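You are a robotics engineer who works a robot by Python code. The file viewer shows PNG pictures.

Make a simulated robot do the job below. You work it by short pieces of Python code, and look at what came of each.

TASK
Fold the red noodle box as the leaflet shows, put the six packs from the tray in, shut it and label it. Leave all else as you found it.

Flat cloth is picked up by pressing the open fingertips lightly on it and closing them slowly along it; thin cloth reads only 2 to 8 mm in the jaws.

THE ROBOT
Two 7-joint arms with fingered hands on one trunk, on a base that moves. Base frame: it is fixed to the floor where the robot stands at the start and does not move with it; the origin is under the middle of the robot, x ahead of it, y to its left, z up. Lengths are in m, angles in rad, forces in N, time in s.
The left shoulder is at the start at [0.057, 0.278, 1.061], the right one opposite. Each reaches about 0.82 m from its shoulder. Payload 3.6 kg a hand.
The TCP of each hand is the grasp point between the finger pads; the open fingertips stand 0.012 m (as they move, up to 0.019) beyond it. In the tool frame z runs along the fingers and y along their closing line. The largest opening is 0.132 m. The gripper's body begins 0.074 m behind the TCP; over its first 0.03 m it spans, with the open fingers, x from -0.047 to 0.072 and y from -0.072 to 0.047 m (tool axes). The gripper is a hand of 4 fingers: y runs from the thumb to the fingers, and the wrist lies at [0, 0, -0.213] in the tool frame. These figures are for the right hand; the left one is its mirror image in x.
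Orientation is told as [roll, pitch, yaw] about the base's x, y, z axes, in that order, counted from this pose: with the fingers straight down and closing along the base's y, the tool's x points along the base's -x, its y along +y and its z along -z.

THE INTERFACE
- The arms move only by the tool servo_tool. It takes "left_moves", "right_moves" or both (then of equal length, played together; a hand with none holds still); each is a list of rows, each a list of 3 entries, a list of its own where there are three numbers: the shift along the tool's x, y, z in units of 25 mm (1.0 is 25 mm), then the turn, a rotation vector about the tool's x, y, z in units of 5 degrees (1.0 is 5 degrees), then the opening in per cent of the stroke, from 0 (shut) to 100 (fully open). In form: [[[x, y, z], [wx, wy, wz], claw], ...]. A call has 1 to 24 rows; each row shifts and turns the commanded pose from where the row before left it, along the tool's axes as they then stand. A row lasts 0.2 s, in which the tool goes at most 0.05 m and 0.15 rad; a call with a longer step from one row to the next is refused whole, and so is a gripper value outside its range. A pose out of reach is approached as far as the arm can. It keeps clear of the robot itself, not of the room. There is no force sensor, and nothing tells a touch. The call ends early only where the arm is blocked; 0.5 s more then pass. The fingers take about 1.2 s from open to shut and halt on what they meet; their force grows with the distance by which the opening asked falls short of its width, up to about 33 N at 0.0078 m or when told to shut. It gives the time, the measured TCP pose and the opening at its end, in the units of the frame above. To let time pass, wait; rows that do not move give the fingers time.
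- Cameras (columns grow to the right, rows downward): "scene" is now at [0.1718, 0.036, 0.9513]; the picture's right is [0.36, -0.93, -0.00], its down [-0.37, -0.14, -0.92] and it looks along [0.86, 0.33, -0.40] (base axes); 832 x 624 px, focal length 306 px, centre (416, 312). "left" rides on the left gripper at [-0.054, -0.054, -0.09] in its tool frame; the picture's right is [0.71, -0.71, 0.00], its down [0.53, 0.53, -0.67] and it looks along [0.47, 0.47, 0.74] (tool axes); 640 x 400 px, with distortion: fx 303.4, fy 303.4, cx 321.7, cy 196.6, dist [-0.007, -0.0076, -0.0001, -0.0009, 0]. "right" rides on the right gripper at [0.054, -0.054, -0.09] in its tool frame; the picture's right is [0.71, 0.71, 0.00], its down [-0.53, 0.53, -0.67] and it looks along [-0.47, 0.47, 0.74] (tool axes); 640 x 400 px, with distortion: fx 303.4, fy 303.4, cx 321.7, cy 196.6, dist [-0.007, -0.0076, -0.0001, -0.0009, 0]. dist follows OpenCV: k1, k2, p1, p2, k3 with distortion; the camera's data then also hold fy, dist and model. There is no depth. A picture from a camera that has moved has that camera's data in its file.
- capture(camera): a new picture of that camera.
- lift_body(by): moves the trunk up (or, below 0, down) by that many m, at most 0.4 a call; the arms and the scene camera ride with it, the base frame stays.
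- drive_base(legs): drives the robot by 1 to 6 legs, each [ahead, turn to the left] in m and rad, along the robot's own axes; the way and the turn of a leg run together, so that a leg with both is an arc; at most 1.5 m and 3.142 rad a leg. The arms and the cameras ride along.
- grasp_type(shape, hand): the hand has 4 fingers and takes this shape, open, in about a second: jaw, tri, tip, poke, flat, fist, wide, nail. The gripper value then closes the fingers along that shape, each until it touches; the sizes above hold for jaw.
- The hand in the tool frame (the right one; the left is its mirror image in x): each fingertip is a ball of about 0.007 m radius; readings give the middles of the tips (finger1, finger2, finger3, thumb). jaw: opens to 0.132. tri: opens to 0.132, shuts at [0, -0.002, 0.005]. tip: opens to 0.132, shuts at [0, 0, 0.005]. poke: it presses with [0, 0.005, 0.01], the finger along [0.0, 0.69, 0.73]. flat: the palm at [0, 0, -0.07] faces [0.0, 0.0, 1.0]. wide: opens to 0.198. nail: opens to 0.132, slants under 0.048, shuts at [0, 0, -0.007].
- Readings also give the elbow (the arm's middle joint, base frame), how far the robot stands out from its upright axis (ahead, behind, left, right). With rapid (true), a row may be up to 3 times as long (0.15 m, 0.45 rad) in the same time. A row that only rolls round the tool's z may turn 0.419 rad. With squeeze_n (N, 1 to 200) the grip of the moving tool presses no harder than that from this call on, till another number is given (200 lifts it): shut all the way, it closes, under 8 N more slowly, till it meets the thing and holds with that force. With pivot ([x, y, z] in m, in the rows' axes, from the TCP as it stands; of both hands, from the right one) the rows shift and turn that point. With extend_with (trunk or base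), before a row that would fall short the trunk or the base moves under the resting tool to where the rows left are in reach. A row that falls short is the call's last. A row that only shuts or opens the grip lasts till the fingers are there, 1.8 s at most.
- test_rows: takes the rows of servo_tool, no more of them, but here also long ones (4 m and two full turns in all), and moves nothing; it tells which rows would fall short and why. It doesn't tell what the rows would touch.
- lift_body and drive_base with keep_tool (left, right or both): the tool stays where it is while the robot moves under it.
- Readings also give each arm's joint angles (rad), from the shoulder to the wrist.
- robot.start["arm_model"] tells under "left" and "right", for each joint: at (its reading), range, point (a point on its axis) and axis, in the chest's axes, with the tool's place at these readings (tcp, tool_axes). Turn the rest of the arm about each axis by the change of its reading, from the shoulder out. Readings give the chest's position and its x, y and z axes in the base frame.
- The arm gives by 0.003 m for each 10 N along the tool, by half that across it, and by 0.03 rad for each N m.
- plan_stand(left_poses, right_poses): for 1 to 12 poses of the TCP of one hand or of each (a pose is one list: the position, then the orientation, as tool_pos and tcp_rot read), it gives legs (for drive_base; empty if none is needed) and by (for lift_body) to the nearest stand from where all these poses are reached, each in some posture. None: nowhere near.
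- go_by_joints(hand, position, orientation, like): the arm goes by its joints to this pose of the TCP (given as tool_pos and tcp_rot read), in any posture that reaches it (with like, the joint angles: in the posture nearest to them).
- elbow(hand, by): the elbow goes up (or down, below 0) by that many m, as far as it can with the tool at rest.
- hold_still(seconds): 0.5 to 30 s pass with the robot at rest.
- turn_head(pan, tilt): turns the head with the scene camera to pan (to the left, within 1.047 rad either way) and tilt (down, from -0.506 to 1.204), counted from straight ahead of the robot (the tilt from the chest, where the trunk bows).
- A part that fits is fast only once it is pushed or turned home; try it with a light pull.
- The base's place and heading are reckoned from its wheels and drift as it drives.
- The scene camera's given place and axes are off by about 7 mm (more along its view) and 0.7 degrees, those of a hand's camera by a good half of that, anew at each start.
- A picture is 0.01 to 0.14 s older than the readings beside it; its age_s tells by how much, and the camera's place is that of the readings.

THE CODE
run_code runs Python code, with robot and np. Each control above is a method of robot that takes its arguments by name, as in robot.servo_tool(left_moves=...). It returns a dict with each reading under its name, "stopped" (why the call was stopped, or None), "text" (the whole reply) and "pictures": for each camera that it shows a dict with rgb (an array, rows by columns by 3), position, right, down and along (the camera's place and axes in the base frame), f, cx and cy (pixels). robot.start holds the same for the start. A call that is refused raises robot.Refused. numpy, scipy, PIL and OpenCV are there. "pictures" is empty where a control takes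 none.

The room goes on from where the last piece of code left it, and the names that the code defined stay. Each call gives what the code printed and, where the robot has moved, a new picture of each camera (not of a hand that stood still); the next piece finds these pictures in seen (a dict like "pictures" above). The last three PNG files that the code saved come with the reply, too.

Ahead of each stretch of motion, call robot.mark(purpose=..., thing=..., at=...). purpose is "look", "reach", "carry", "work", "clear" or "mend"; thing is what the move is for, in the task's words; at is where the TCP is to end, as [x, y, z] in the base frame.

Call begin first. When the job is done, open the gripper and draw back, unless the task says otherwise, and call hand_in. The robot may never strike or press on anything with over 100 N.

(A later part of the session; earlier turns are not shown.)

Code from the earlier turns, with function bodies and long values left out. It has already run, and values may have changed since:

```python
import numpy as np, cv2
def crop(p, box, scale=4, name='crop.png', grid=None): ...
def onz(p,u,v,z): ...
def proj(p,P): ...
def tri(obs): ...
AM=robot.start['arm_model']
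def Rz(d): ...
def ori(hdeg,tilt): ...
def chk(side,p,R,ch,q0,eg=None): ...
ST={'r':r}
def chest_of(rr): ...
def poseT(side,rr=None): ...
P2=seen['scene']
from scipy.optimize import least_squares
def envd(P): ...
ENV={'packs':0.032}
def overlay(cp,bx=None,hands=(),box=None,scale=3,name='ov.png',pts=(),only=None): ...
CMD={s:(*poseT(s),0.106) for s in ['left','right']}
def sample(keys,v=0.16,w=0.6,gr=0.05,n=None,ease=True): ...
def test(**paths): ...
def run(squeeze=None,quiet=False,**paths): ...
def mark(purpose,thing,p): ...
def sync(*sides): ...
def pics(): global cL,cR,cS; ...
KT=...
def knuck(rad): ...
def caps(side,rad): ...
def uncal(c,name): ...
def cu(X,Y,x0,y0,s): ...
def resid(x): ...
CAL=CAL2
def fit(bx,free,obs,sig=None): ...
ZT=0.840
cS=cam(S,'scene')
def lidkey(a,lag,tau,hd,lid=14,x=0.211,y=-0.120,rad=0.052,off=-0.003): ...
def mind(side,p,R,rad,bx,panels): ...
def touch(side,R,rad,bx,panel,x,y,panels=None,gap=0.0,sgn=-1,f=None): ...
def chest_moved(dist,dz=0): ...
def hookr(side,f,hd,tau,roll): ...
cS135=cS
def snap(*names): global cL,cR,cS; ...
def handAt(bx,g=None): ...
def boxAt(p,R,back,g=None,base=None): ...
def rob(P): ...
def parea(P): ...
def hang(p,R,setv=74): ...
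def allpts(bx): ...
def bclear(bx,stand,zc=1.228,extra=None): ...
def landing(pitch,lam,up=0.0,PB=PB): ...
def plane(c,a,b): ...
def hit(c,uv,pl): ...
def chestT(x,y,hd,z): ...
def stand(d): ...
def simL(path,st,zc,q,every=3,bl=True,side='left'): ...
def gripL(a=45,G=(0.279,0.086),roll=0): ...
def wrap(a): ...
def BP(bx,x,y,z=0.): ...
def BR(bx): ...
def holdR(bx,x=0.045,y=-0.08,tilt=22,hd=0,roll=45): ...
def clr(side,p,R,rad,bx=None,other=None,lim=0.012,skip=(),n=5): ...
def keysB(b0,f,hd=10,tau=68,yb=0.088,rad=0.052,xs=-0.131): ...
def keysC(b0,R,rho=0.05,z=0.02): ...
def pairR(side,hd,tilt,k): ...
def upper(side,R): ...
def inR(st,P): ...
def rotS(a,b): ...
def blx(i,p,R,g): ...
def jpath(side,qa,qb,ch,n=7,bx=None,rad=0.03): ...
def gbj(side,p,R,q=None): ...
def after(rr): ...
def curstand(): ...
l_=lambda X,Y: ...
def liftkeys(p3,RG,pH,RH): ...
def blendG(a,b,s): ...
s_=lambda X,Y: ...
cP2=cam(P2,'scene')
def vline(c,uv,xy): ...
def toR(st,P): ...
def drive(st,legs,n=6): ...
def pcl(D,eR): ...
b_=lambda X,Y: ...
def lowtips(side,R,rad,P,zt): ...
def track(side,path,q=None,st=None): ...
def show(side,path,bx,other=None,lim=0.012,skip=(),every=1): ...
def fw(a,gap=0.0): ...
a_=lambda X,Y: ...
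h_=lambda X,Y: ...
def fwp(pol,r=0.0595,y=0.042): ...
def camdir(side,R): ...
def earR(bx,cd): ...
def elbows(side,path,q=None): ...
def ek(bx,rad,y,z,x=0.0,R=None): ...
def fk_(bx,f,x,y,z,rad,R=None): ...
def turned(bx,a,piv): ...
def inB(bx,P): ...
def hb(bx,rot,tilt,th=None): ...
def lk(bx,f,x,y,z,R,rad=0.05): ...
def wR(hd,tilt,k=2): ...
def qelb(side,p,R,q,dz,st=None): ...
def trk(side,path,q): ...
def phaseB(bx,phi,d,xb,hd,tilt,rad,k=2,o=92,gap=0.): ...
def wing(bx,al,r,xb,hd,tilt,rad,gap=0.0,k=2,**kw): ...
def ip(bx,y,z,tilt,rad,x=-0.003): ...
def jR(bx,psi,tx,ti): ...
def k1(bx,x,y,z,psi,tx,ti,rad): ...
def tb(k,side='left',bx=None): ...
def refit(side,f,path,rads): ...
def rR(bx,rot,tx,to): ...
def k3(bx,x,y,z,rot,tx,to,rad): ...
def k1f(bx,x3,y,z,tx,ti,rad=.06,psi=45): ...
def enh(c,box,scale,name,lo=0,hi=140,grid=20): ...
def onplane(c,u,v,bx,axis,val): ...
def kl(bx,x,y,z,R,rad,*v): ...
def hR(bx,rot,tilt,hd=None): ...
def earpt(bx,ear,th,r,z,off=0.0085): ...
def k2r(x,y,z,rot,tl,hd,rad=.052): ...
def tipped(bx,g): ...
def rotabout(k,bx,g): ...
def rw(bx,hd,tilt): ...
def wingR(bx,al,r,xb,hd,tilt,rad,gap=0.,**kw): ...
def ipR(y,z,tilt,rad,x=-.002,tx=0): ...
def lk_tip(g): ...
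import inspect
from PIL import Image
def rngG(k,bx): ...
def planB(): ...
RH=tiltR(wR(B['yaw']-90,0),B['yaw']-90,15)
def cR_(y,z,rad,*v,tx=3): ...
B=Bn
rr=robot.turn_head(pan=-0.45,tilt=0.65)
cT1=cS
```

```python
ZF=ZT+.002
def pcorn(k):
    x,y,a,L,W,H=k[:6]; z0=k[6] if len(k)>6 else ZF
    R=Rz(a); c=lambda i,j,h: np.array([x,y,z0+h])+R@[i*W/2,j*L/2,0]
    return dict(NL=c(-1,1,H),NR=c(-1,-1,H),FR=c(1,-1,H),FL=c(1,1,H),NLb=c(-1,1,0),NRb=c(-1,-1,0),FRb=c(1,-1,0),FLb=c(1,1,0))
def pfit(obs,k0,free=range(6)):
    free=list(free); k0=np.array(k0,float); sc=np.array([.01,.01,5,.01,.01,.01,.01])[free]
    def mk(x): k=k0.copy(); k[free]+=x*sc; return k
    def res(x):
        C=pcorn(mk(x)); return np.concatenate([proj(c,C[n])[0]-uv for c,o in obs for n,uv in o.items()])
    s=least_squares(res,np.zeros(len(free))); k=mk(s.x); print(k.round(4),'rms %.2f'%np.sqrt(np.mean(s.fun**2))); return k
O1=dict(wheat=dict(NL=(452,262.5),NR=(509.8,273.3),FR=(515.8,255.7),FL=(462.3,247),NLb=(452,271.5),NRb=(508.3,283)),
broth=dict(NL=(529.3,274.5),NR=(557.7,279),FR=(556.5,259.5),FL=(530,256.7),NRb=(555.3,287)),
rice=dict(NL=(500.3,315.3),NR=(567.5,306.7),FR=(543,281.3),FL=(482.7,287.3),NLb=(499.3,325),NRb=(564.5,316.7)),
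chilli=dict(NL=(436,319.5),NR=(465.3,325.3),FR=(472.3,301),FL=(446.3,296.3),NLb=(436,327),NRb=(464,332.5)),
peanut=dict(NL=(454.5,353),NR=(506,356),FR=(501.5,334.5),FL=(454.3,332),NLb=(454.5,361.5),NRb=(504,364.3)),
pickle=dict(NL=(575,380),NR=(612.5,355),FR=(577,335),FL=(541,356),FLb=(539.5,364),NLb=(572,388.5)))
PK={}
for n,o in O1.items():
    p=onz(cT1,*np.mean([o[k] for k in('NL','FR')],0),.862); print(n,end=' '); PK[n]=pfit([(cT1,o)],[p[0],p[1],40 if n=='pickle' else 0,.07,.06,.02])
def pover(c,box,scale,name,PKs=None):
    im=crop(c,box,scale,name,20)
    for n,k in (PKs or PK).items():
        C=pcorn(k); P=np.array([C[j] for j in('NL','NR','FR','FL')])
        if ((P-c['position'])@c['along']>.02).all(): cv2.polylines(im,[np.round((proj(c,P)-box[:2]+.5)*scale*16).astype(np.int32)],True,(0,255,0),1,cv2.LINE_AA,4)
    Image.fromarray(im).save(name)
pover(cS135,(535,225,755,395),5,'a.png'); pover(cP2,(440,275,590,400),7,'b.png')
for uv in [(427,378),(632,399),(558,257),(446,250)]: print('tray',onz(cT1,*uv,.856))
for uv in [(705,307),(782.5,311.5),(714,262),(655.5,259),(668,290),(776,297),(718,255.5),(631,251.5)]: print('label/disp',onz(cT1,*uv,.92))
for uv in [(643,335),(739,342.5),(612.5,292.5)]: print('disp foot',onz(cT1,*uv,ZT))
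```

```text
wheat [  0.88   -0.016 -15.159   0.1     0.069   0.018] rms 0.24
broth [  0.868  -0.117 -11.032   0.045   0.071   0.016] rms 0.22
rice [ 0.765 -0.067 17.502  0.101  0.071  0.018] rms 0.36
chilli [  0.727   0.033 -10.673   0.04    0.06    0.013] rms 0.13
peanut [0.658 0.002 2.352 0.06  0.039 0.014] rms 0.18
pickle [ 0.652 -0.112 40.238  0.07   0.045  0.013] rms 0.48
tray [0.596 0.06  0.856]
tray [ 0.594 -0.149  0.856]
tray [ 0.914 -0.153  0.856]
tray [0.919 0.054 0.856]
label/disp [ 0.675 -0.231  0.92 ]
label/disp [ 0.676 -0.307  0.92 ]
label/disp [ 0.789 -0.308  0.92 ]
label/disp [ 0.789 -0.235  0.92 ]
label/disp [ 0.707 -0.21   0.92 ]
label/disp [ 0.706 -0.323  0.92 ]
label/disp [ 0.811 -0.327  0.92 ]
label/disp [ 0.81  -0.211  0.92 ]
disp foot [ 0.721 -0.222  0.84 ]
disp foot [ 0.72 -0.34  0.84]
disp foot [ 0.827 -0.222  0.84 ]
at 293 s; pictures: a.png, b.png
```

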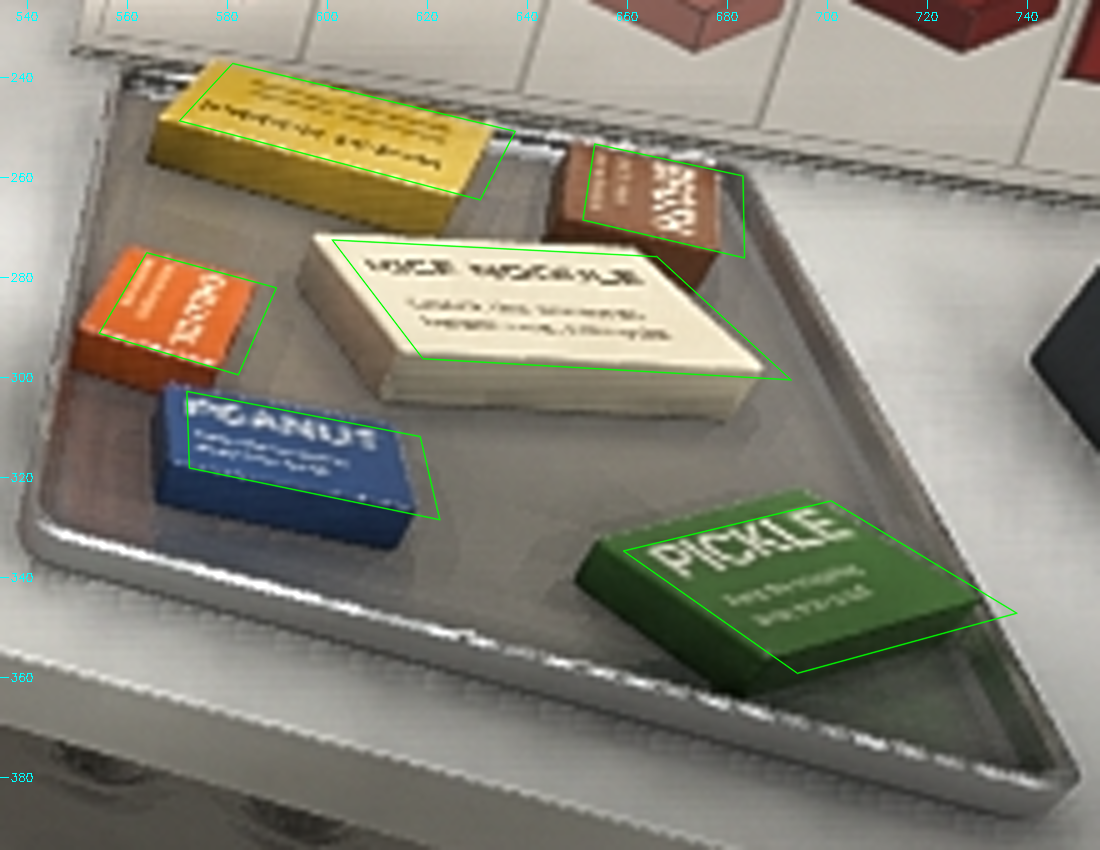

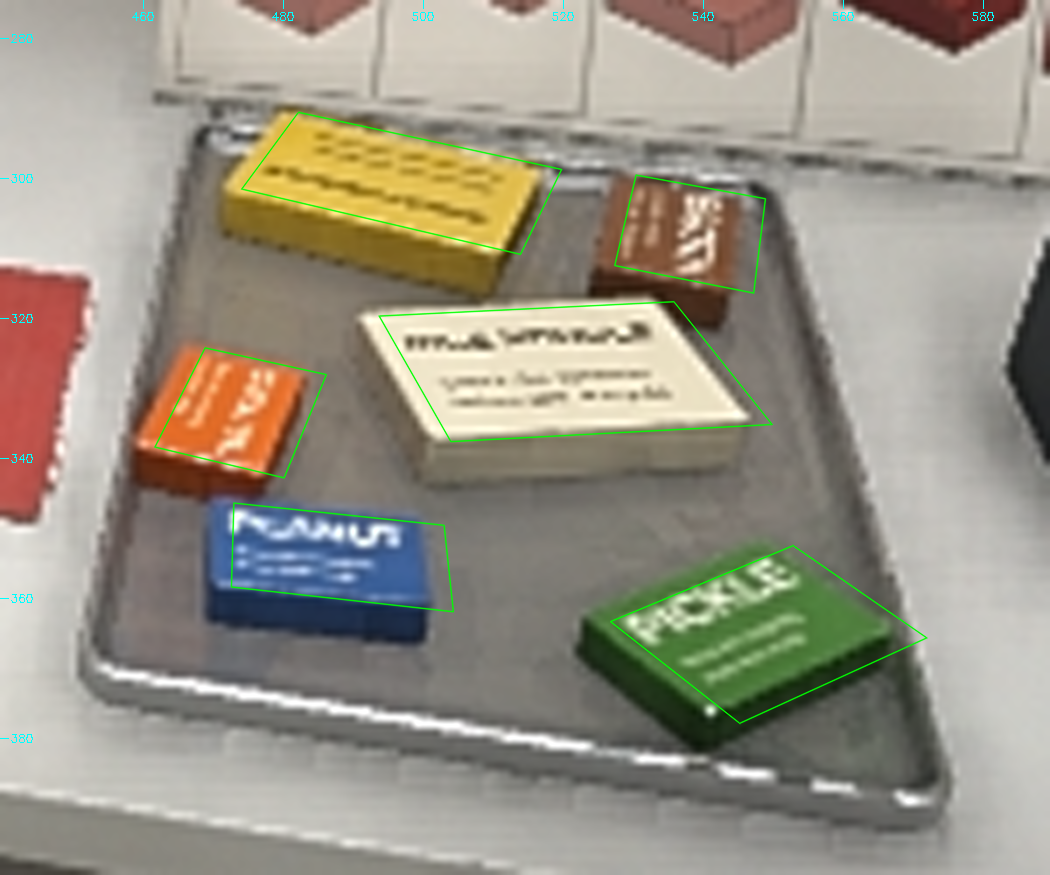

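```python
B3=dict(B,x=.668,y=.207,yaw=10.)
def vR(camhd,side='right'):
    "fingers straight down, camera toward heading camhd"
    R=ori(0,0); c=R@np.array([1 if side=='right' else -1,-1,0]); return Rz(camhd-np.degrees(np.arctan2(c[1],c[0])))@R
print(KT)
def evalst(st,camhd,side='right',pts=None,q0=None):
    q=np.array(ST['r'][side+'_joint angles']) if q0 is None else q0; ch=chestT(*st); rng=np.array(AM[side]['range']); last=poseT(side)[0]; out=[]
    for n,p in pts:
        for s in np.linspace(0,1,7)[1:]:
            q,e,el,d=chk(side,last+(p-last)*s,vR(camhd,side),ch,q)
        last=p; out.append('%s d%.2f e%.3f el(%.2f,%.2f,%.2f) m%.2f'%(n,d,e,*el,min((q-rng[:,0]).min(),(rng[:,1]-q).min())))
    print(st); print('   '+'\n   '.join(out))
sl=BP(B3,.003,.047,.015); sr=BP(B3,.003,-.047,.015)
pp=lambda n: (n,np.array([PK[n][0],PK[n][1],.856]))
pts=[pp('rice'),('L',sl),pp('pickle'),('L',sl),pp('wheat'),('R',sr),pp('broth'),('R',sr),pp('peanut'),pp('chilli')]
for st in [(.2217,-.0094,.5785,1.2317),(.275,.01,.2,1.2317),(.275,.01,.2,1.16)]:
    evalst(st,-80,pts=pts)
```

```text
[[ 0.007  0.04  -0.032  0.021 -0.007]
 [ 0.018  0.044 -0.033  0.031 -0.007]
 [ 0.033  0.054 -0.036  0.045 -0.009]
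 [ 0.049  0.06  -0.04   0.057 -0.012]
 [ 0.073  0.062 -0.04   0.072 -0.013]
 [ 0.09   0.064 -0.039  0.081 -0.018]
 [ 0.106  0.07  -0.046  0.092 -0.029]]
(0.2217, -0.0094, 0.5785, 1.2317)
   rice d0.43 e0.000 el(0.72,-0.25,1.29) m0.39
   L d0.57 e0.000 el(0.63,0.00,1.20) m0.55
   pickle d0.33 e0.000 el(0.71,-0.26,1.31) m0.14
   L d0.57 e0.000 el(0.62,0.00,1.21) m0.54
   wheat d0.55 e0.000 el(0.72,-0.20,1.23) m0.61
   R d0.50 e0.000 el(0.68,-0.06,1.25) m0.54
   broth d0.51 e0.000 el(0.72,-0.27,1.26) m0.50
   R d0.50 e0.000 el(0.68,-0.06,1.25) m0.53
   peanut d0.38 e0.000 el(0.71,-0.16,1.31) m0.27
   chilli d0.45 e0.000 el(0.71,-0.16,1.29) m0.36
(0.275, 0.01, 0.2, 1.2317)
   rice d0.47 e0.000 el(0.68,-0.27,1.26) m0.52
   L d0.61 e0.065 el(0.55,-0.01,1.16) m0.03
   pickle d0.37 e0.115 el(0.64,-0.13,1.37) m0.03
   L d0.61 e0.239 el(0.56,-0.01,1.19) m0.03
   wheat d0.59 e0.242 el(0.65,-0.12,1.24) m0.03
   R d0.55 e0.135 el(0.54,0.01,1.28) m0.03
   broth d0.55 e0.253 el(0.66,-0.16,1.31) m0.03
   R d0.55 e0.135 el(0.54,0.01,1.28) m0.03
   peanut d0.43 e0.089 el(0.58,-0.04,1.35) m0.03
   chilli d0.50 e0.147 el(0.59,-0.04,1.33) m0.03
(0.275, 0.01, 0.2, 1.16)
   rice d0.45 e0.000 el(0.68,-0.29,1.24) m0.58
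   L d0.59 e0.000 el(0.57,-0.01,1.15) m0.12
   pickle d0.33 e0.000 el(0.67,-0.31,1.28) m0.33
   L d0.59 e0.000 el(0.57,-0.01,1.15) m0.12
   wheat d0.57 e0.000 el(0.69,-0.21,1.17) m0.74
   R d0.52 e0.000 el(0.65,-0.09,1.20) m0.51
   broth d0.52 e0.000 el(0.69,-0.30,1.20) m0.67
   R d0.52 e0.000 el(0.65,-0.09,1.20) m0.51
   peanut d0.40 e0.000 el(0.68,-0.22,1.26) m0.55
   chilli d0.47 e0.000 el(0.68,-0.20,1.23) m0.62
at 293 s; pictures: none, as the robot has not moved
```

```python
print([onz(cT1,*uv,ZT).round(3) for uv in [(330,401.5),(500,420),(670,439),(10,371)]])
pL,RL_=poseT('left')
k1_=(pL+[0.001,-0.002,0.006],RH,.009,.05)
kpark=(np.array([.555,.425,.985]),RH,.009)
keysL=[CMD['left'],k1_,(pL+[0,0,.05],RH,.009),(pL+[-.02,.016,.105],RH,.009),kpark]
pl=sample(keysL,v=.15); show('left',pl,B,lim=.004); track('left',pl)
keysR=[CMD['right'],cR_(.1165,.088,.009,.06,tx=1),cR_(.1165,.088,.028,tx=0),cR_(.1165,.048,.028,.08,tx=0)]
pr=[CMD['right']]*2+sample(keysR,gr=.04); print(len(pl),len(pr),[round(k[2],4) for k in pr],[tb(k,'right')[0][2] for k in pr])
```

```text
[array([0.564, 0.161, 0.84 ]), array([ 0.564, -0.017,  0.84 ]), array([ 0.563, -0.177,  0.84 ]), array([0.56 , 0.553, 0.84 ])]
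  0 [0.648 0.35  0.847] f2t/base:-10 f2t/table:-9 f2p/iL:-5 f2p/sL:-5 f2p/ebL:-1
  1 [0.65  0.347 0.855] f2t/base:-2 f2p/iL:-0 f2p/sL:-0 f2t/table:-0 f2p/ebL:4
  2 [0.651 0.346 0.872] f2p/sL:3 f2p/iL:3
left rows 10 elbow y 0.401..0.502 z min 1.09 margin 0.38 (joint 6 row 9) err 0.0001 q end [ 0.99  0.69 -0.72  1.49  1.32 -1.63  1.65] max dq 0.09
10 10 [np.float64(0.009), np.float64(0.009), np.float64(0.009), np.float64(0.009), np.float64(0.0133), np.float64(0.0212), np.float64(0.028), np.float64(0.028), np.float64(0.028), np.float64(0.028)] [0.066, 0.066, 0.074, 0.086, 0.088, 0.088, 0.088, 0.078, 0.06, 0.048]
at 293 s; pictures: none, as the robot has not moved
```

```python
mark('reach','noodle box (right wall, to move it beside the tray)',pr[-1][0])
run(left=pl,right=pr)
k=CMD['right']; run(right=[(k[0],k[1],.007)],squeeze=20)
snap()
print(ST['r']['right_fingertips'])
crop(cS,(100,230,400,410),4,'a.png',10)
```

```text
left p [0.555 0.426 0.985] dev mm [-0.1  0.5 -0.5] rot dev deg [-0.15  0.08  0.18] open 0.0037 elbow [0.24  0.508 1.134] q [ 1.    0.7  -0.74  1.52  1.34 -1.61  1.68]
right p [0.753 0.199 0.895] dev mm [ 1.8 -0.8  0.7] rot dev deg [-0.23  0.04  0.13] open 0.0409 elbow [ 0.673 -0.051  1.233] q [ 1.55  0.4  -1.86  0.99 -1.22  1.09  1.54]
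right p [0.753 0.198 0.893] dev mm [ 2.2 -2.2 -0.5] rot dev deg [-0.23  0.04  0.13] open 0.0143 elbow [ 0.673 -0.051  1.233] q [ 1.54  0.4  -1.86  0.98 -1.22  1.09  1.54]
[[0.0128, 0.0003, 0.0044], [0.0001, 0.012, 0.0036], [-0.0124, 0.0002, 0.0054], [0.0, -0.0111, 0.0039]]
at 298 s; pictures: scene, right, left, a.png
```

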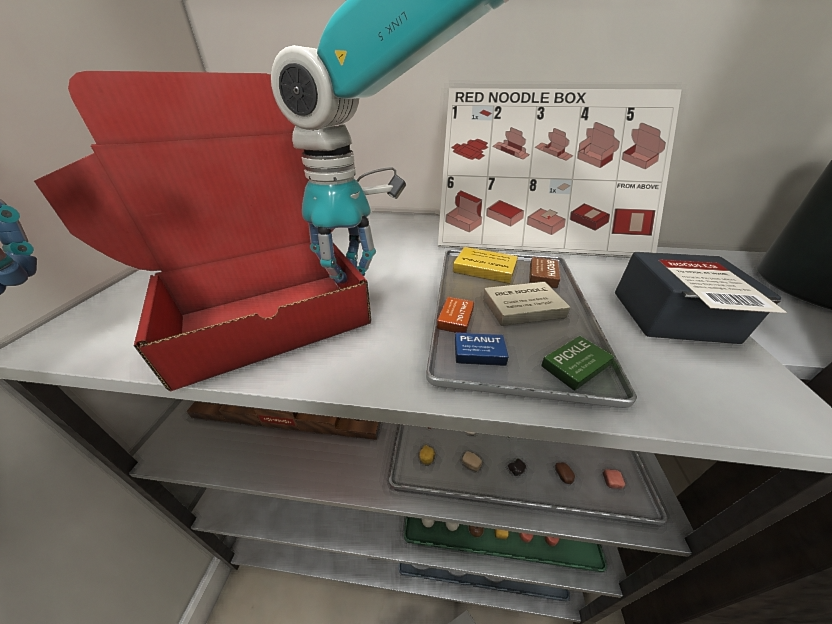

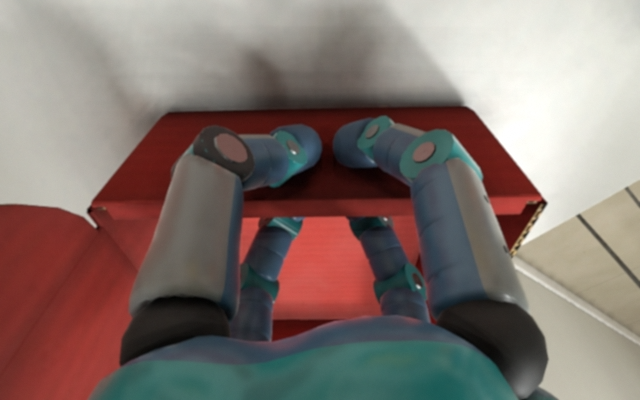

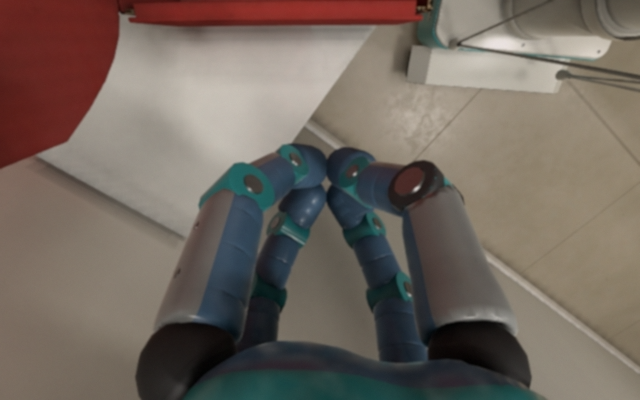

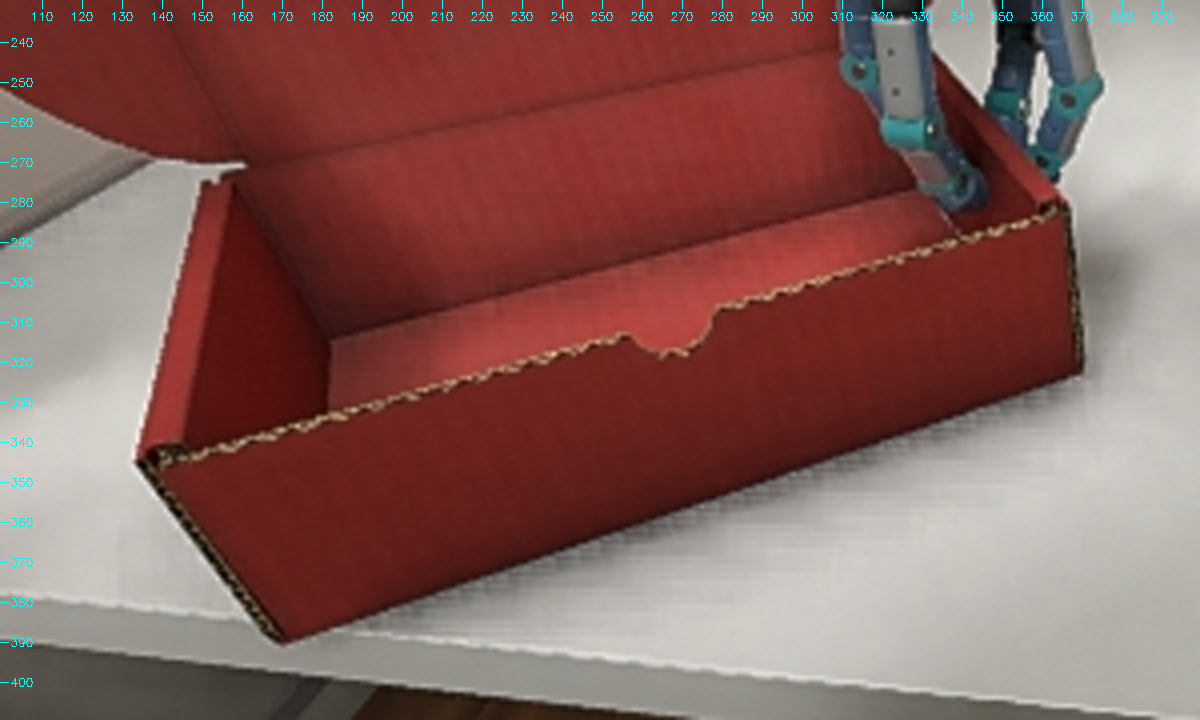

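```python
obs=[(cS,{'bFL':(170,390),'fTL':(138,345),'bFR':(370.5,322),'fTR':(365,281.5),'nL':(257,313.5),'nR':(279,307),'VL':(162,271)})]
B=fit(B,['x','y','yaw'],obs)
B3=dict(B,x=.675,y=.222,yaw=15.)
p0_,R0_,g0_=CMD['right']; loc=inB(B,p0_)[0]; Rl=BR(B).T@R0_
def mv(s):
    b=dict(B,x=B['x']+(B3['x']-B['x'])*s,y=B['y']+(B3['y']-B['y'])*s,yaw=B['yaw']+(B3['yaw']-B['yaw'])*s); return (BP(b,*loc)+[0,0,.0015*np.sin(np.pi*s)],BR(b)@Rl,g0_)
pr=sample([mv(s) for s in np.linspace(0,1,5)],v=.11); track('right',pr)
mark('carry','noodle box (beside the tray)',pr[-1][0])
run(right=pr); B=B3
snap()
overlay(cS,B,box=(130,30,700,440),scale=2.2,name='a.png')
```

```text
{'x': 0.69, 'y': 0.2925, 'yaw': 36.8272, 'back': 86.5, 'lid': 4.5, 'front': 86.5, 'ebL': 90, 'efL': 90, 'oL': 90, 'sL': 82, 'iL': 97, 'ebR': 90, 'efR': 90, 'oR': 87.8773, 'sR': 82, 'iR': 97} res [ 2.6 -0.3  1.6  0.4 -1.1  1.6 -0.2  1.5 -0.2 -0.6 -1.2  0.1 -0.3  0.1]
right rows 6 elbow y -0.111..-0.059 z min 1.24 margin 0.54 (joint 3 row 5) err 0.0000 q end [ 1.66  0.65 -2.02  1.6  -1.37  0.87  2.28] max dq 0.15
right p [0.697 0.112 0.895] dev mm [ 0.2 -1.6  1.3] rot dev deg [-0.02  0.08  0.13] open 0.0148 elbow [ 0.704 -0.112  1.292] q [ 1.68  0.65 -2.05  1.61 -1.35  0.85  2.27]
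at 300 s; pictures: scene, right, a.png
```

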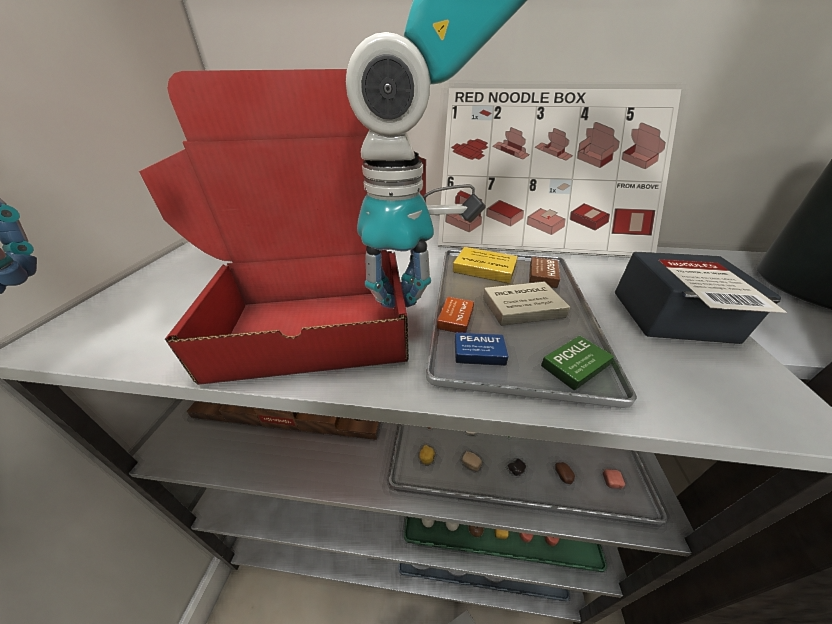

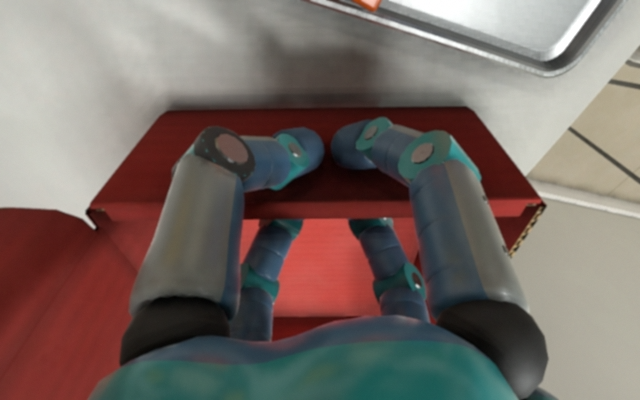

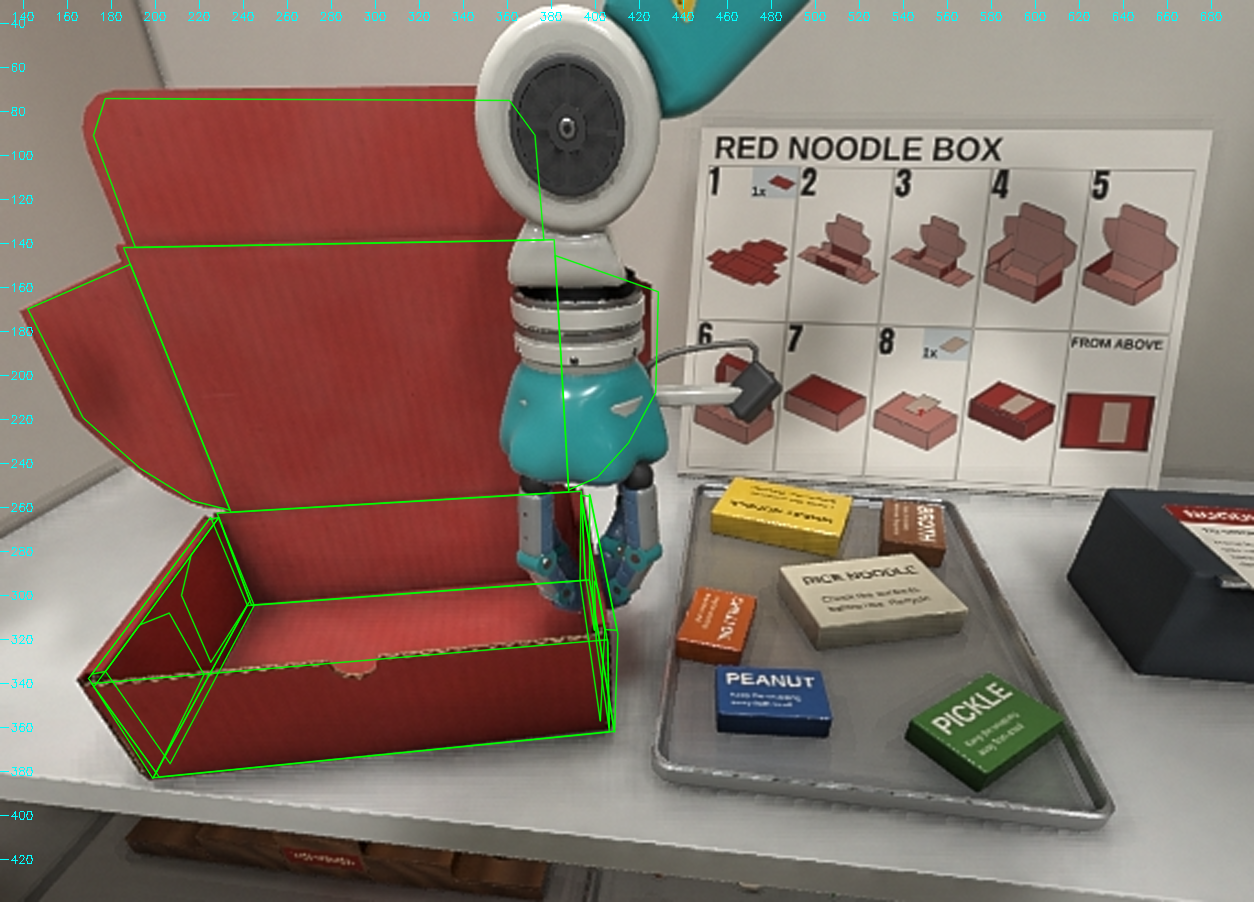

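```python
ch=chest_of(ST['r']); q0=np.array(ST['r']['right_joint angles'])
def q7(p,camhd=-75):
    q=q0.copy(); last=poseT('right')[0]; R=vR(15)
    q[6]-=np.pi/2
    for s in np.linspace(0,1,8): q,e,el,d=chk('right',last+(p-last)*s,R,ch,q)
    return q,e,el,d
for n,p in [pp(n) for n in PK]+[('Lstack',BP(B,0,.04,.015)),('Rstack',BP(B,0,-.055,.015))]:
    q,e,el,d=q7(p); print(n,q.round(2),'e %.4f d %.2f'%(e,d),el.round(2),'camera heading range %.0f..%.0f'%(15-np.degrees(2.85-q[6]),15+np.degrees(q[6]+2.85)))
for uv in [(437.5,246),(654.5,254)]: print('leaflet foot',onz(cS,*uv,ZT))
print(tri([(cS,(448.5,89)),(cP2,(470,184))]) if False else '')
```

```text
wheat [ 1.4   0.86 -1.97  1.12 -1.17  0.92 -0.08] e 0.0001 d 0.54 [ 0.72 -0.2   1.23] camera heading range -153..174
broth [ 1.41  1.12 -2.07  1.38 -1.22  0.8  -0.1 ] e 0.0001 d 0.50 [ 0.72 -0.27  1.26] camera heading range -154..172
rice [ 1.57  1.06 -2.22  1.77 -1.5   0.68  0.44] e 0.0000 d 0.43 [ 0.72 -0.25  1.29] camera heading range -123..204
chilli [ 1.6   0.8  -2.15  1.69 -1.47  0.73  0.63] e 0.0000 d 0.44 [ 0.72 -0.16  1.28] camera heading range -112..215
peanut [ 1.67  0.81 -2.25  1.98 -1.75  0.66  1.03] e 0.0000 d 0.38 [ 0.72 -0.16  1.3 ] camera heading range -89..237
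pickle [ 1.64  1.11 -2.4   2.22 -2.07  0.64  1.09] e 0.0000 d 0.32 [ 0.72 -0.26  1.31] camera heading range -86..241
Lstack [ 1.53  0.13 -1.91  0.86 -1.2   1.04  0.48] e 0.0001 d 0.57 [0.63 0.01 1.2 ] camera heading range -121..206
Rstack [ 1.58  0.44 -2.    1.33 -1.3   0.88  0.62] e 0.0000 d 0.51 [ 0.68 -0.06  1.25] camera heading range -113..214
leaflet foot [0.966 0.075 0.84 ]
leaflet foot [ 0.984 -0.355  0.84 ]
at 300 s; pictures: none, as the robot has not moved
```

```python
k0=CMD['right']; p=k0[0]
Rb_=vR(-101)
kh=(np.array([PK['broth'][0]-.003,PK['broth'][1],.925]),Rb_,.046)
keys=[k0,(p+[0,0,.001],k0[1],.024),(p+[0,0,.045],k0[1],.028,.13),(np.array([.725,.03,.945]),vR(-83),.036,.18),(*kh,.18)]
pr=sample(keys,gr=.045); print([round(k[2],4) for k in pr],[round(k[0][2],3) for k in pr]); show('right',pr,B,lim=.008); track('right',pr)
mark('reach','broth pack',kh[0])
run(right=pr,squeeze=10)
snap()
pover(cR,(0,0,640,400),2,'a.png')
```

```text
[np.float64(0.0115), np.float64(0.0195), np.float64(0.0252), np.float64(0.0275), np.float64(0.0305), np.float64(0.0338), np.float64(0.0365), np.float64(0.0383), np.float64(0.04), np.float64(0.0418), np.float64(0.0435), np.float64(0.0451), np.float64(0.046)] [np.float64(0.894), np.float64(0.895), np.float64(0.904), np.float64(0.936), np.float64(0.942), np.float64(0.945), np.float64(0.945), np.float64(0.944), np.float64(0.942), np.float64(0.939), np.float64(0.934), np.float64(0.929), np.float64(0.925)]
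  0 [0.697 0.113 0.894] tht/oR:-8 f1t/efR:-6 f1t/iR:-5 tht/ebR:-3 f1m/sR:-0
  1 [0.697 0.113 0.895] f1t/oR:-6 f1t/efR:-1 tht/ebR:-1 f1t/iR:0 f1t/sR:4
  2 [0.697 0.113 0.904] f1t/oR:-3 f1t/sR:1 f1t/efR:2 tht/ebR:3 f1t/iR:3
right rows 13 elbow y -0.289..-0.109 z min 1.29 margin 0.39 (joint 3 row 9) err 0.0001 q end [ 1.61  1.22 -2.14  1.5  -1.18  0.89  1.93] max dq 0.12
right p [ 0.866 -0.117  0.923] dev mm [ 0.7 -0.7 -2. ] rot dev deg [ 0.01  0.29 -0.17] open 0.0772 elbow [ 0.71  -0.287  1.311] q [ 1.61  1.22 -2.14  1.5  -1.17  0.89  1.92]
at 303 s; pictures: scene, right, a.png
```

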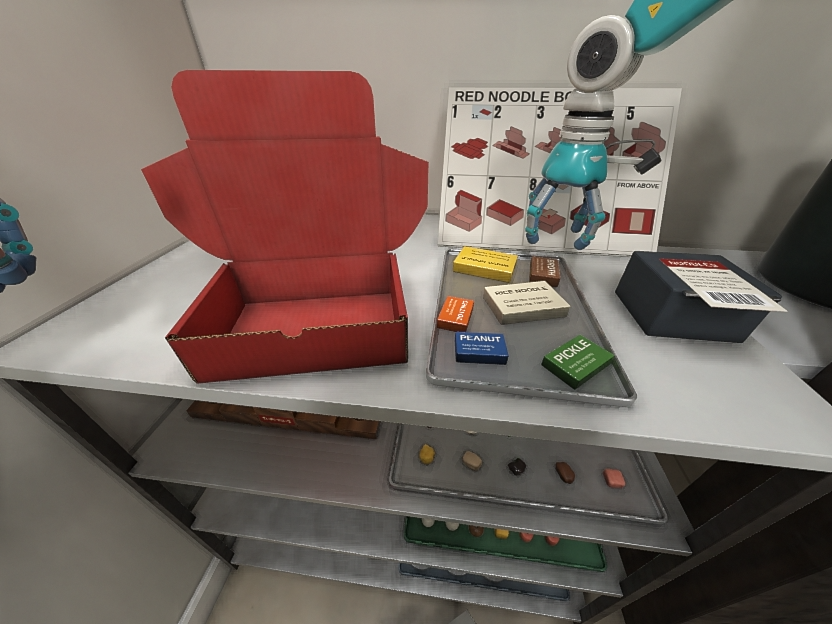

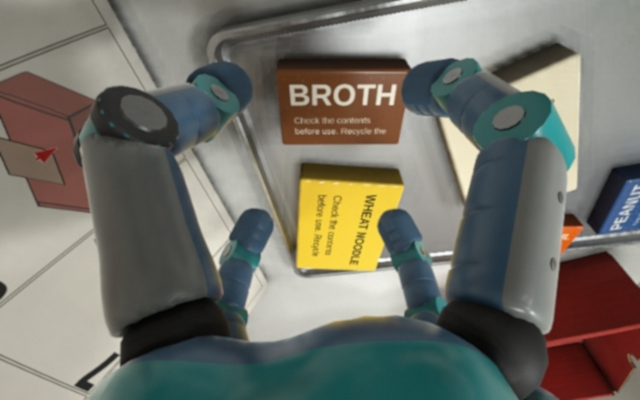

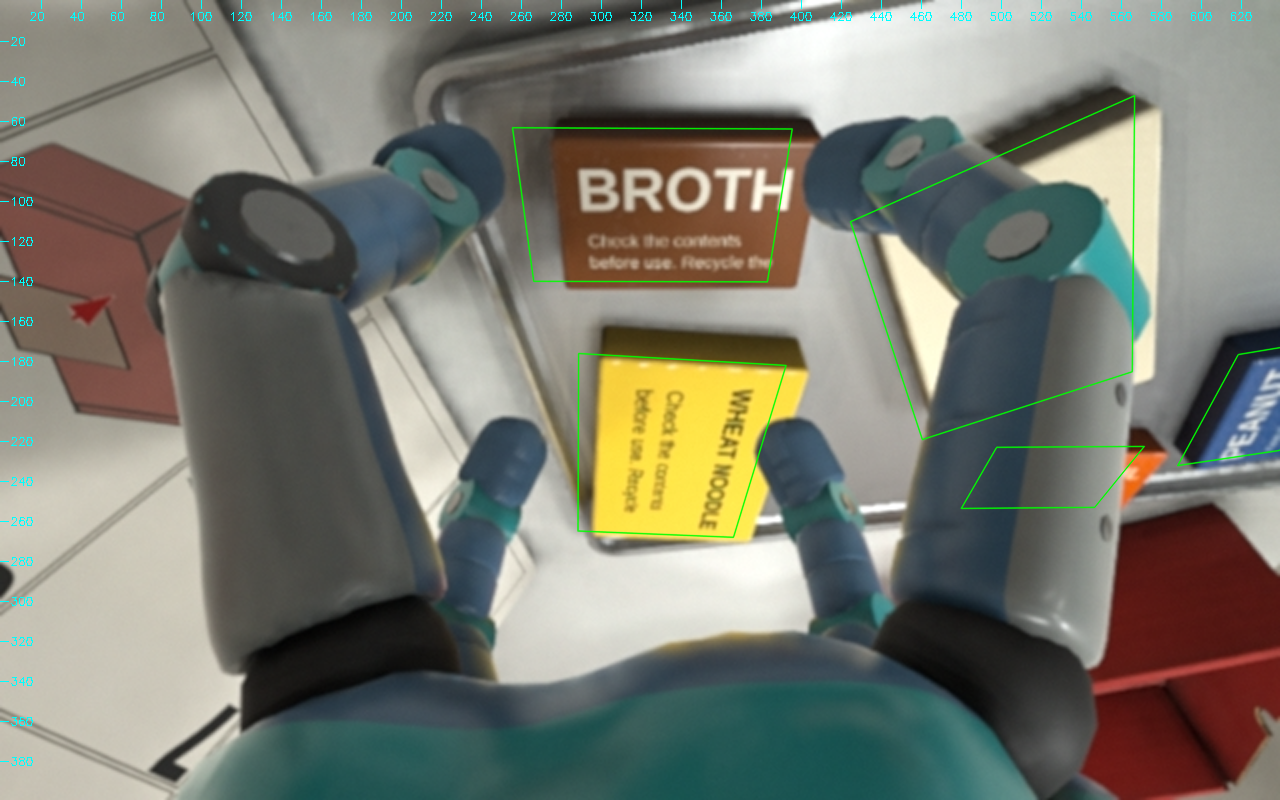

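```python
pR,RR_=poseT('right'); tips=[pR+RR_@np.array(t) for t in ST['r']['right_fingertips']]
overlay(cR,None,hands=[('right',pR,RR_,.046)],scale=2,name='a.png',pts=tips)
overlay(cS,None,hands=[('right',pR,RR_,.046)],box=(430,170,650,330),scale=5.5,name='b.png',pts=tips)
crop(cR,(190,0,450,290),4,'c.png',10)
```

```text
at 303 s; pictures: a.png, b.png, c.png
```

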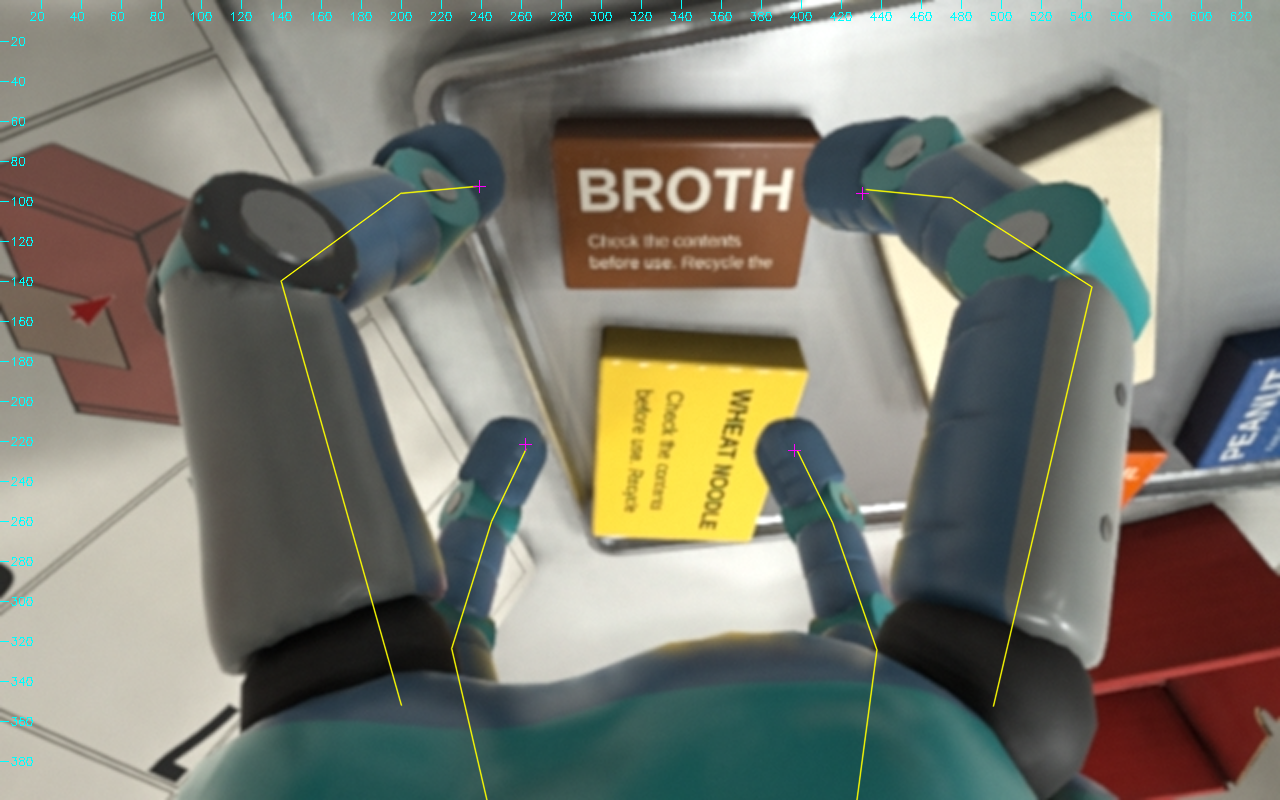

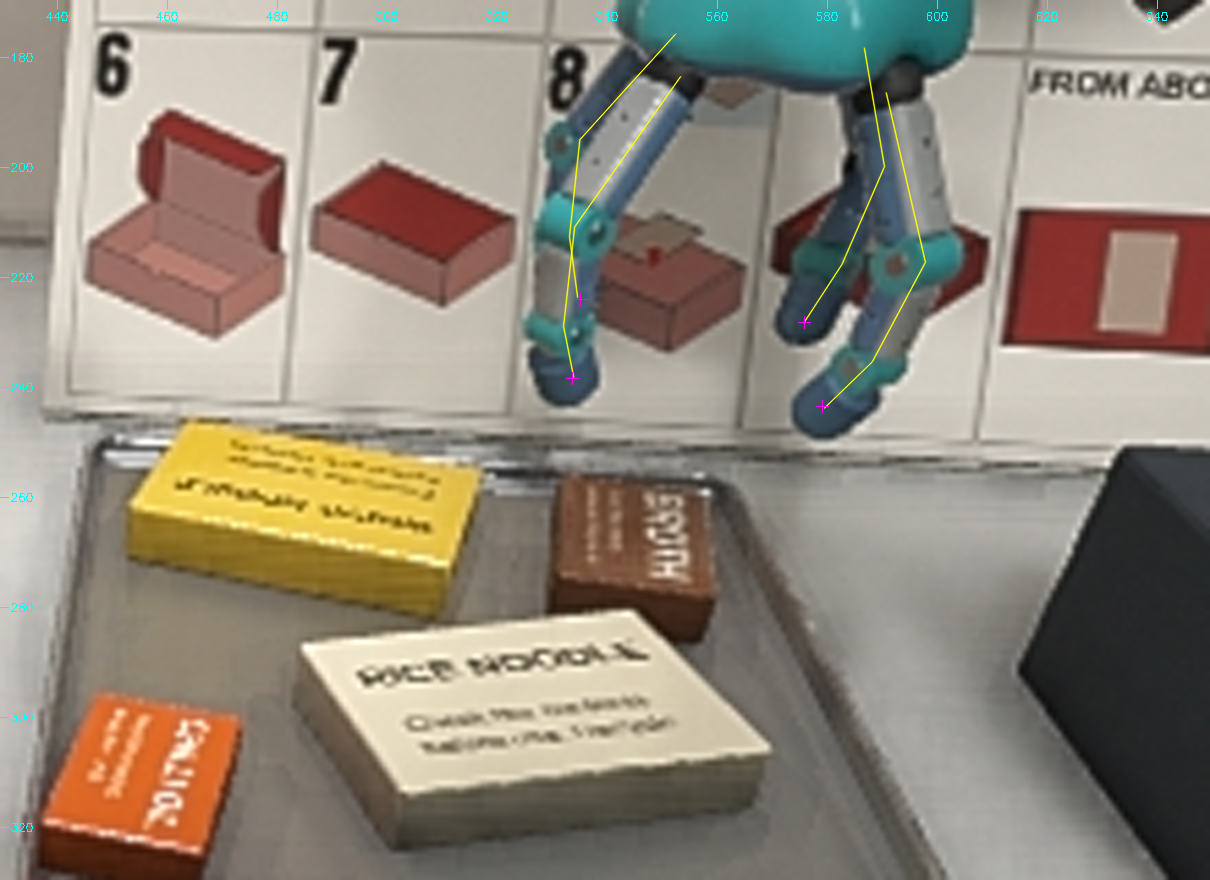

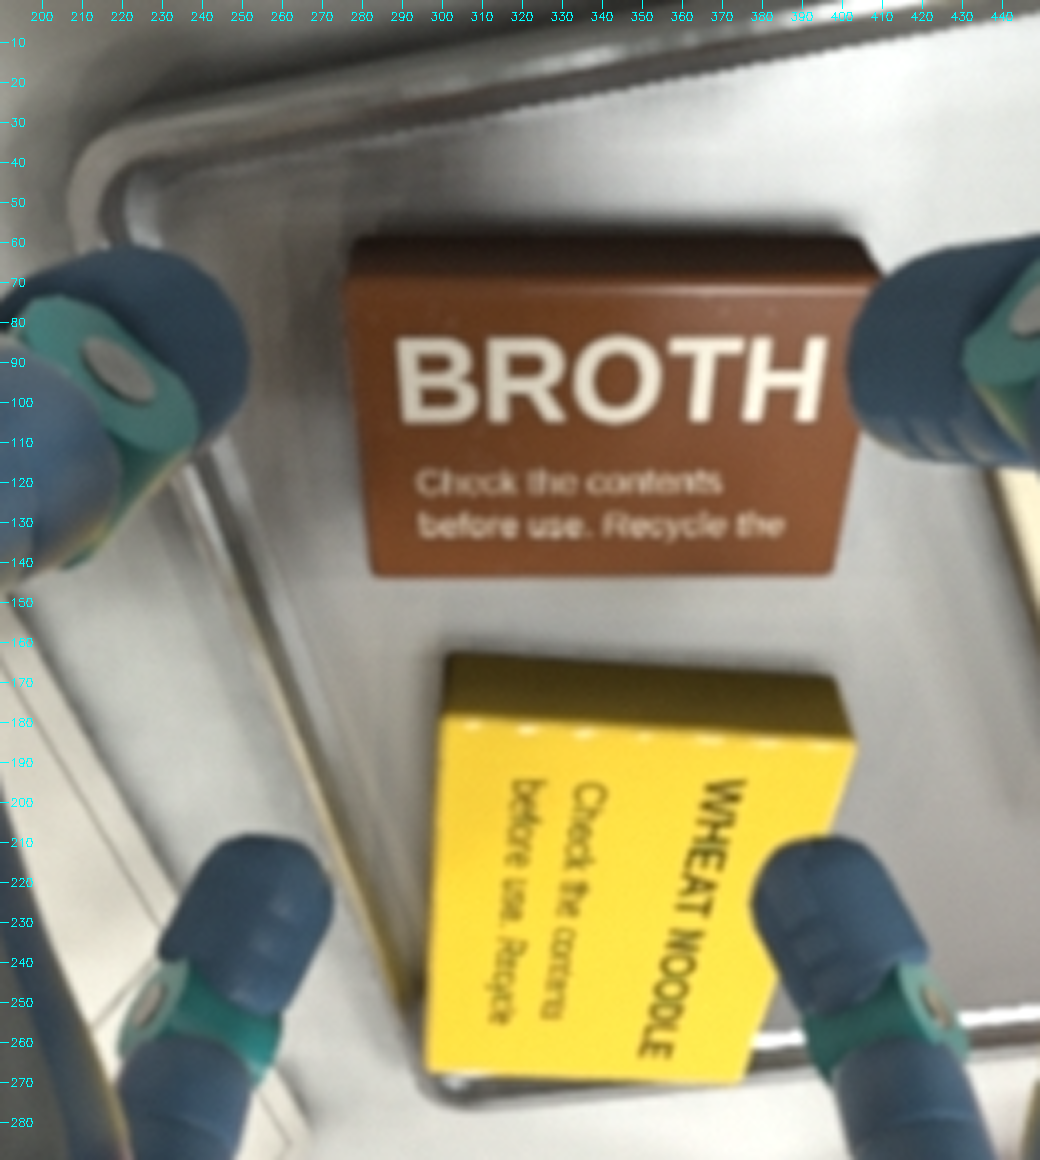

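```python
print(CAL)
def shiftc(c,d): c=dict(c); c['position']=c['position']+d[0]*c['right']+d[1]*c['down']+d[2]*c['along']; return c
OR=dict(broth=dict(FR=(275.3,69.3),FL=(282.3,143.5),NL=(398,143),FRb=(277.5,58.5),NRb=(405,58.5)),
        wheat=dict(FR=(300,178.5),NR=(403.5,185),NL=(375.5,269.8),FL=(295.7,267.3),FRb=(301,162.5),NRb=(398,168.5)))
for dsh in (0,.0023):
    c_=shiftc(cR,[dsh,0,0])
    for n in OR:
        print(dsh,n,end=' '); pfit([(cT1,O1[n]),(c_,OR[n])],list(PK[n])+[ZF],range(7))
        print('   hand only',end=' '); pfit([(c_,OR[n])],list(PK[n])+[ZF],range(6))
```

```text
{'scene': array([-0.002,  0.007, -0.002,  0.007,  0.006,  0.003]), 'left': array([-0.002, -0.001, -0.005,  0.002, -0.004, -0.004]), 'right': array([-0.003,  0.002, -0.002, -0.012,  0.003, -0.005])}
0 broth [  0.86   -0.114 -10.678   0.043   0.069   0.016   0.846] rms 0.35
   hand only [  0.86   -0.113 -10.66    0.044   0.07    0.016   0.842] rms 0.30
0 wheat [  0.873  -0.016 -15.167   0.099   0.069   0.018   0.846] rms 0.38
   hand only [  0.873  -0.012 -15.156   0.101   0.07    0.018   0.842] rms 0.44
0.0023 broth [  0.857  -0.114 -10.719   0.043   0.068   0.016   0.847] rms 0.48
   hand only [  0.857  -0.112 -10.66    0.044   0.07    0.016   0.842] rms 0.30
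0.0023 wheat [  0.871  -0.016 -15.191   0.099   0.068   0.018   0.847] rms 0.47
   hand only [  0.871  -0.012 -15.156   0.101   0.07    0.018   0.842] rms 0.44
at 303 s; pictures: none, as the robot has not moved
```

```python
CAL['right']=CAL['right']+np.array([.0018,0,0,0,0,0]); cR=shiftc(cR,[.0018,0,0]); cRb=cR
print('far right corner',tri([(cR,(211,42)),(cT1,(559,258))]))
print('far left corner',tri([(cR,(302,274)),(cT1,(446.5,251))]))
for z in (.852,.856):
    print(z,'far inner top',[onz(cR,*uv,z)[:2].round(3).tolist() for uv in [(213.5,50),(240,115),(265,175),(287,240)]])
    print(z,'right inner top',[onz(cR,*uv,z)[:2].round(3).tolist() for uv in [(232,37.5),(300,24),(400,5)]])
    print(z,'left top',[onz(cR,*uv,z)[:2].round(3).tolist() for uv in [(390,263),(440,259),(600,241)]])
print('right foot',[onz(cR,*uv,.844)[:2].round(3).tolist() for uv in [(250,41),(320,28),(420,10)]])
print('far foot',[onz(cR,*uv,.844)[:2].round(3).tolist() for uv in [(231,55),(257,135),(277,190)]])
crop(cS,(415,285,650,415),5,'a.png',10)
crop(cR,(520,140,640,280),6,'b.png',10)
```

```text
Traceback (most recent call last):
  File "code263", line 2, in <module>
    print('far right corner',tri([(cR,(211,42)),(cT1,(559,258))]))
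                             ~~~^^^^^^^^^^^^^^^^^^^^^^^^^^^^^^^^^
  File "code2", line 34, in tri
    for p,u,v in obs:
        ^^^^^
ValueError: not enough values to unpack (expected 3, got 2)
at 303 s; pictures: none, as the robot has not moved
```

```python
print('far right corner',tri([(cR,211,42),(cT1,559,258)]))
print('far left corner',tri([(cR,302,274),(cT1,446.5,251)]))
for z in (.852,.856):
    print(z,'far inner top',[onz(cR,*uv,z)[:2].round(3).tolist() for uv in [(213.5,50),(240,115),(265,175),(287,240)]])
    print(z,'right inner top',[onz(cR,*uv,z)[:2].round(3).tolist() for uv in [(232,37.5),(300,24),(400,5)]])
    print(z,'left top',[onz(cR,*uv,z)[:2].round(3).tolist() for uv in [(390,263),(440,259),(600,241)]])
print('right foot',[onz(cR,*uv,.844)[:2].round(3).tolist() for uv in [(250,41),(320,28),(420,10)]])
print('far foot',[onz(cR,*uv,.844)[:2].round(3).tolist() for uv in [(231,55),(257,135),(277,190)]])
crop(cS,(415,285,650,415),5,'a.png',10)
crop(cR,(520,140,640,280),6,'b.png',10)
```

```text
far right corner (array([ 0.917, -0.157,  0.852]), [1.6622435812527332, 0.45028918551605207])
far left corner (array([0.92 , 0.053, 0.853]), [0.9473447611060579, 0.4424202298251553])
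0.852 far inner top [[0.917, -0.154], [0.917, -0.117], [0.917, -0.071], [0.92, -0.0]]
0.852 right inner top [[0.906, -0.157], [0.871, -0.157], [0.824, -0.156]]
0.852 left top [[0.836, 0.05], [0.791, 0.053], [0.655, 0.054]]
0.856 far inner top [[0.916, -0.155], [0.916, -0.119], [0.915, -0.074], [0.919, -0.005]]
0.856 right inner top [[0.905, -0.158], [0.871, -0.158], [0.824, -0.157]]
0.856 left top [[0.836, 0.044], [0.792, 0.047], [0.659, 0.048]]
right foot [[0.9, -0.152], [0.863, -0.151], [0.812, -0.15]]
far foot [[0.912, -0.148], [0.915, -0.098], [0.915, -0.049]]
at 303 s; pictures: a.png, b.png
```

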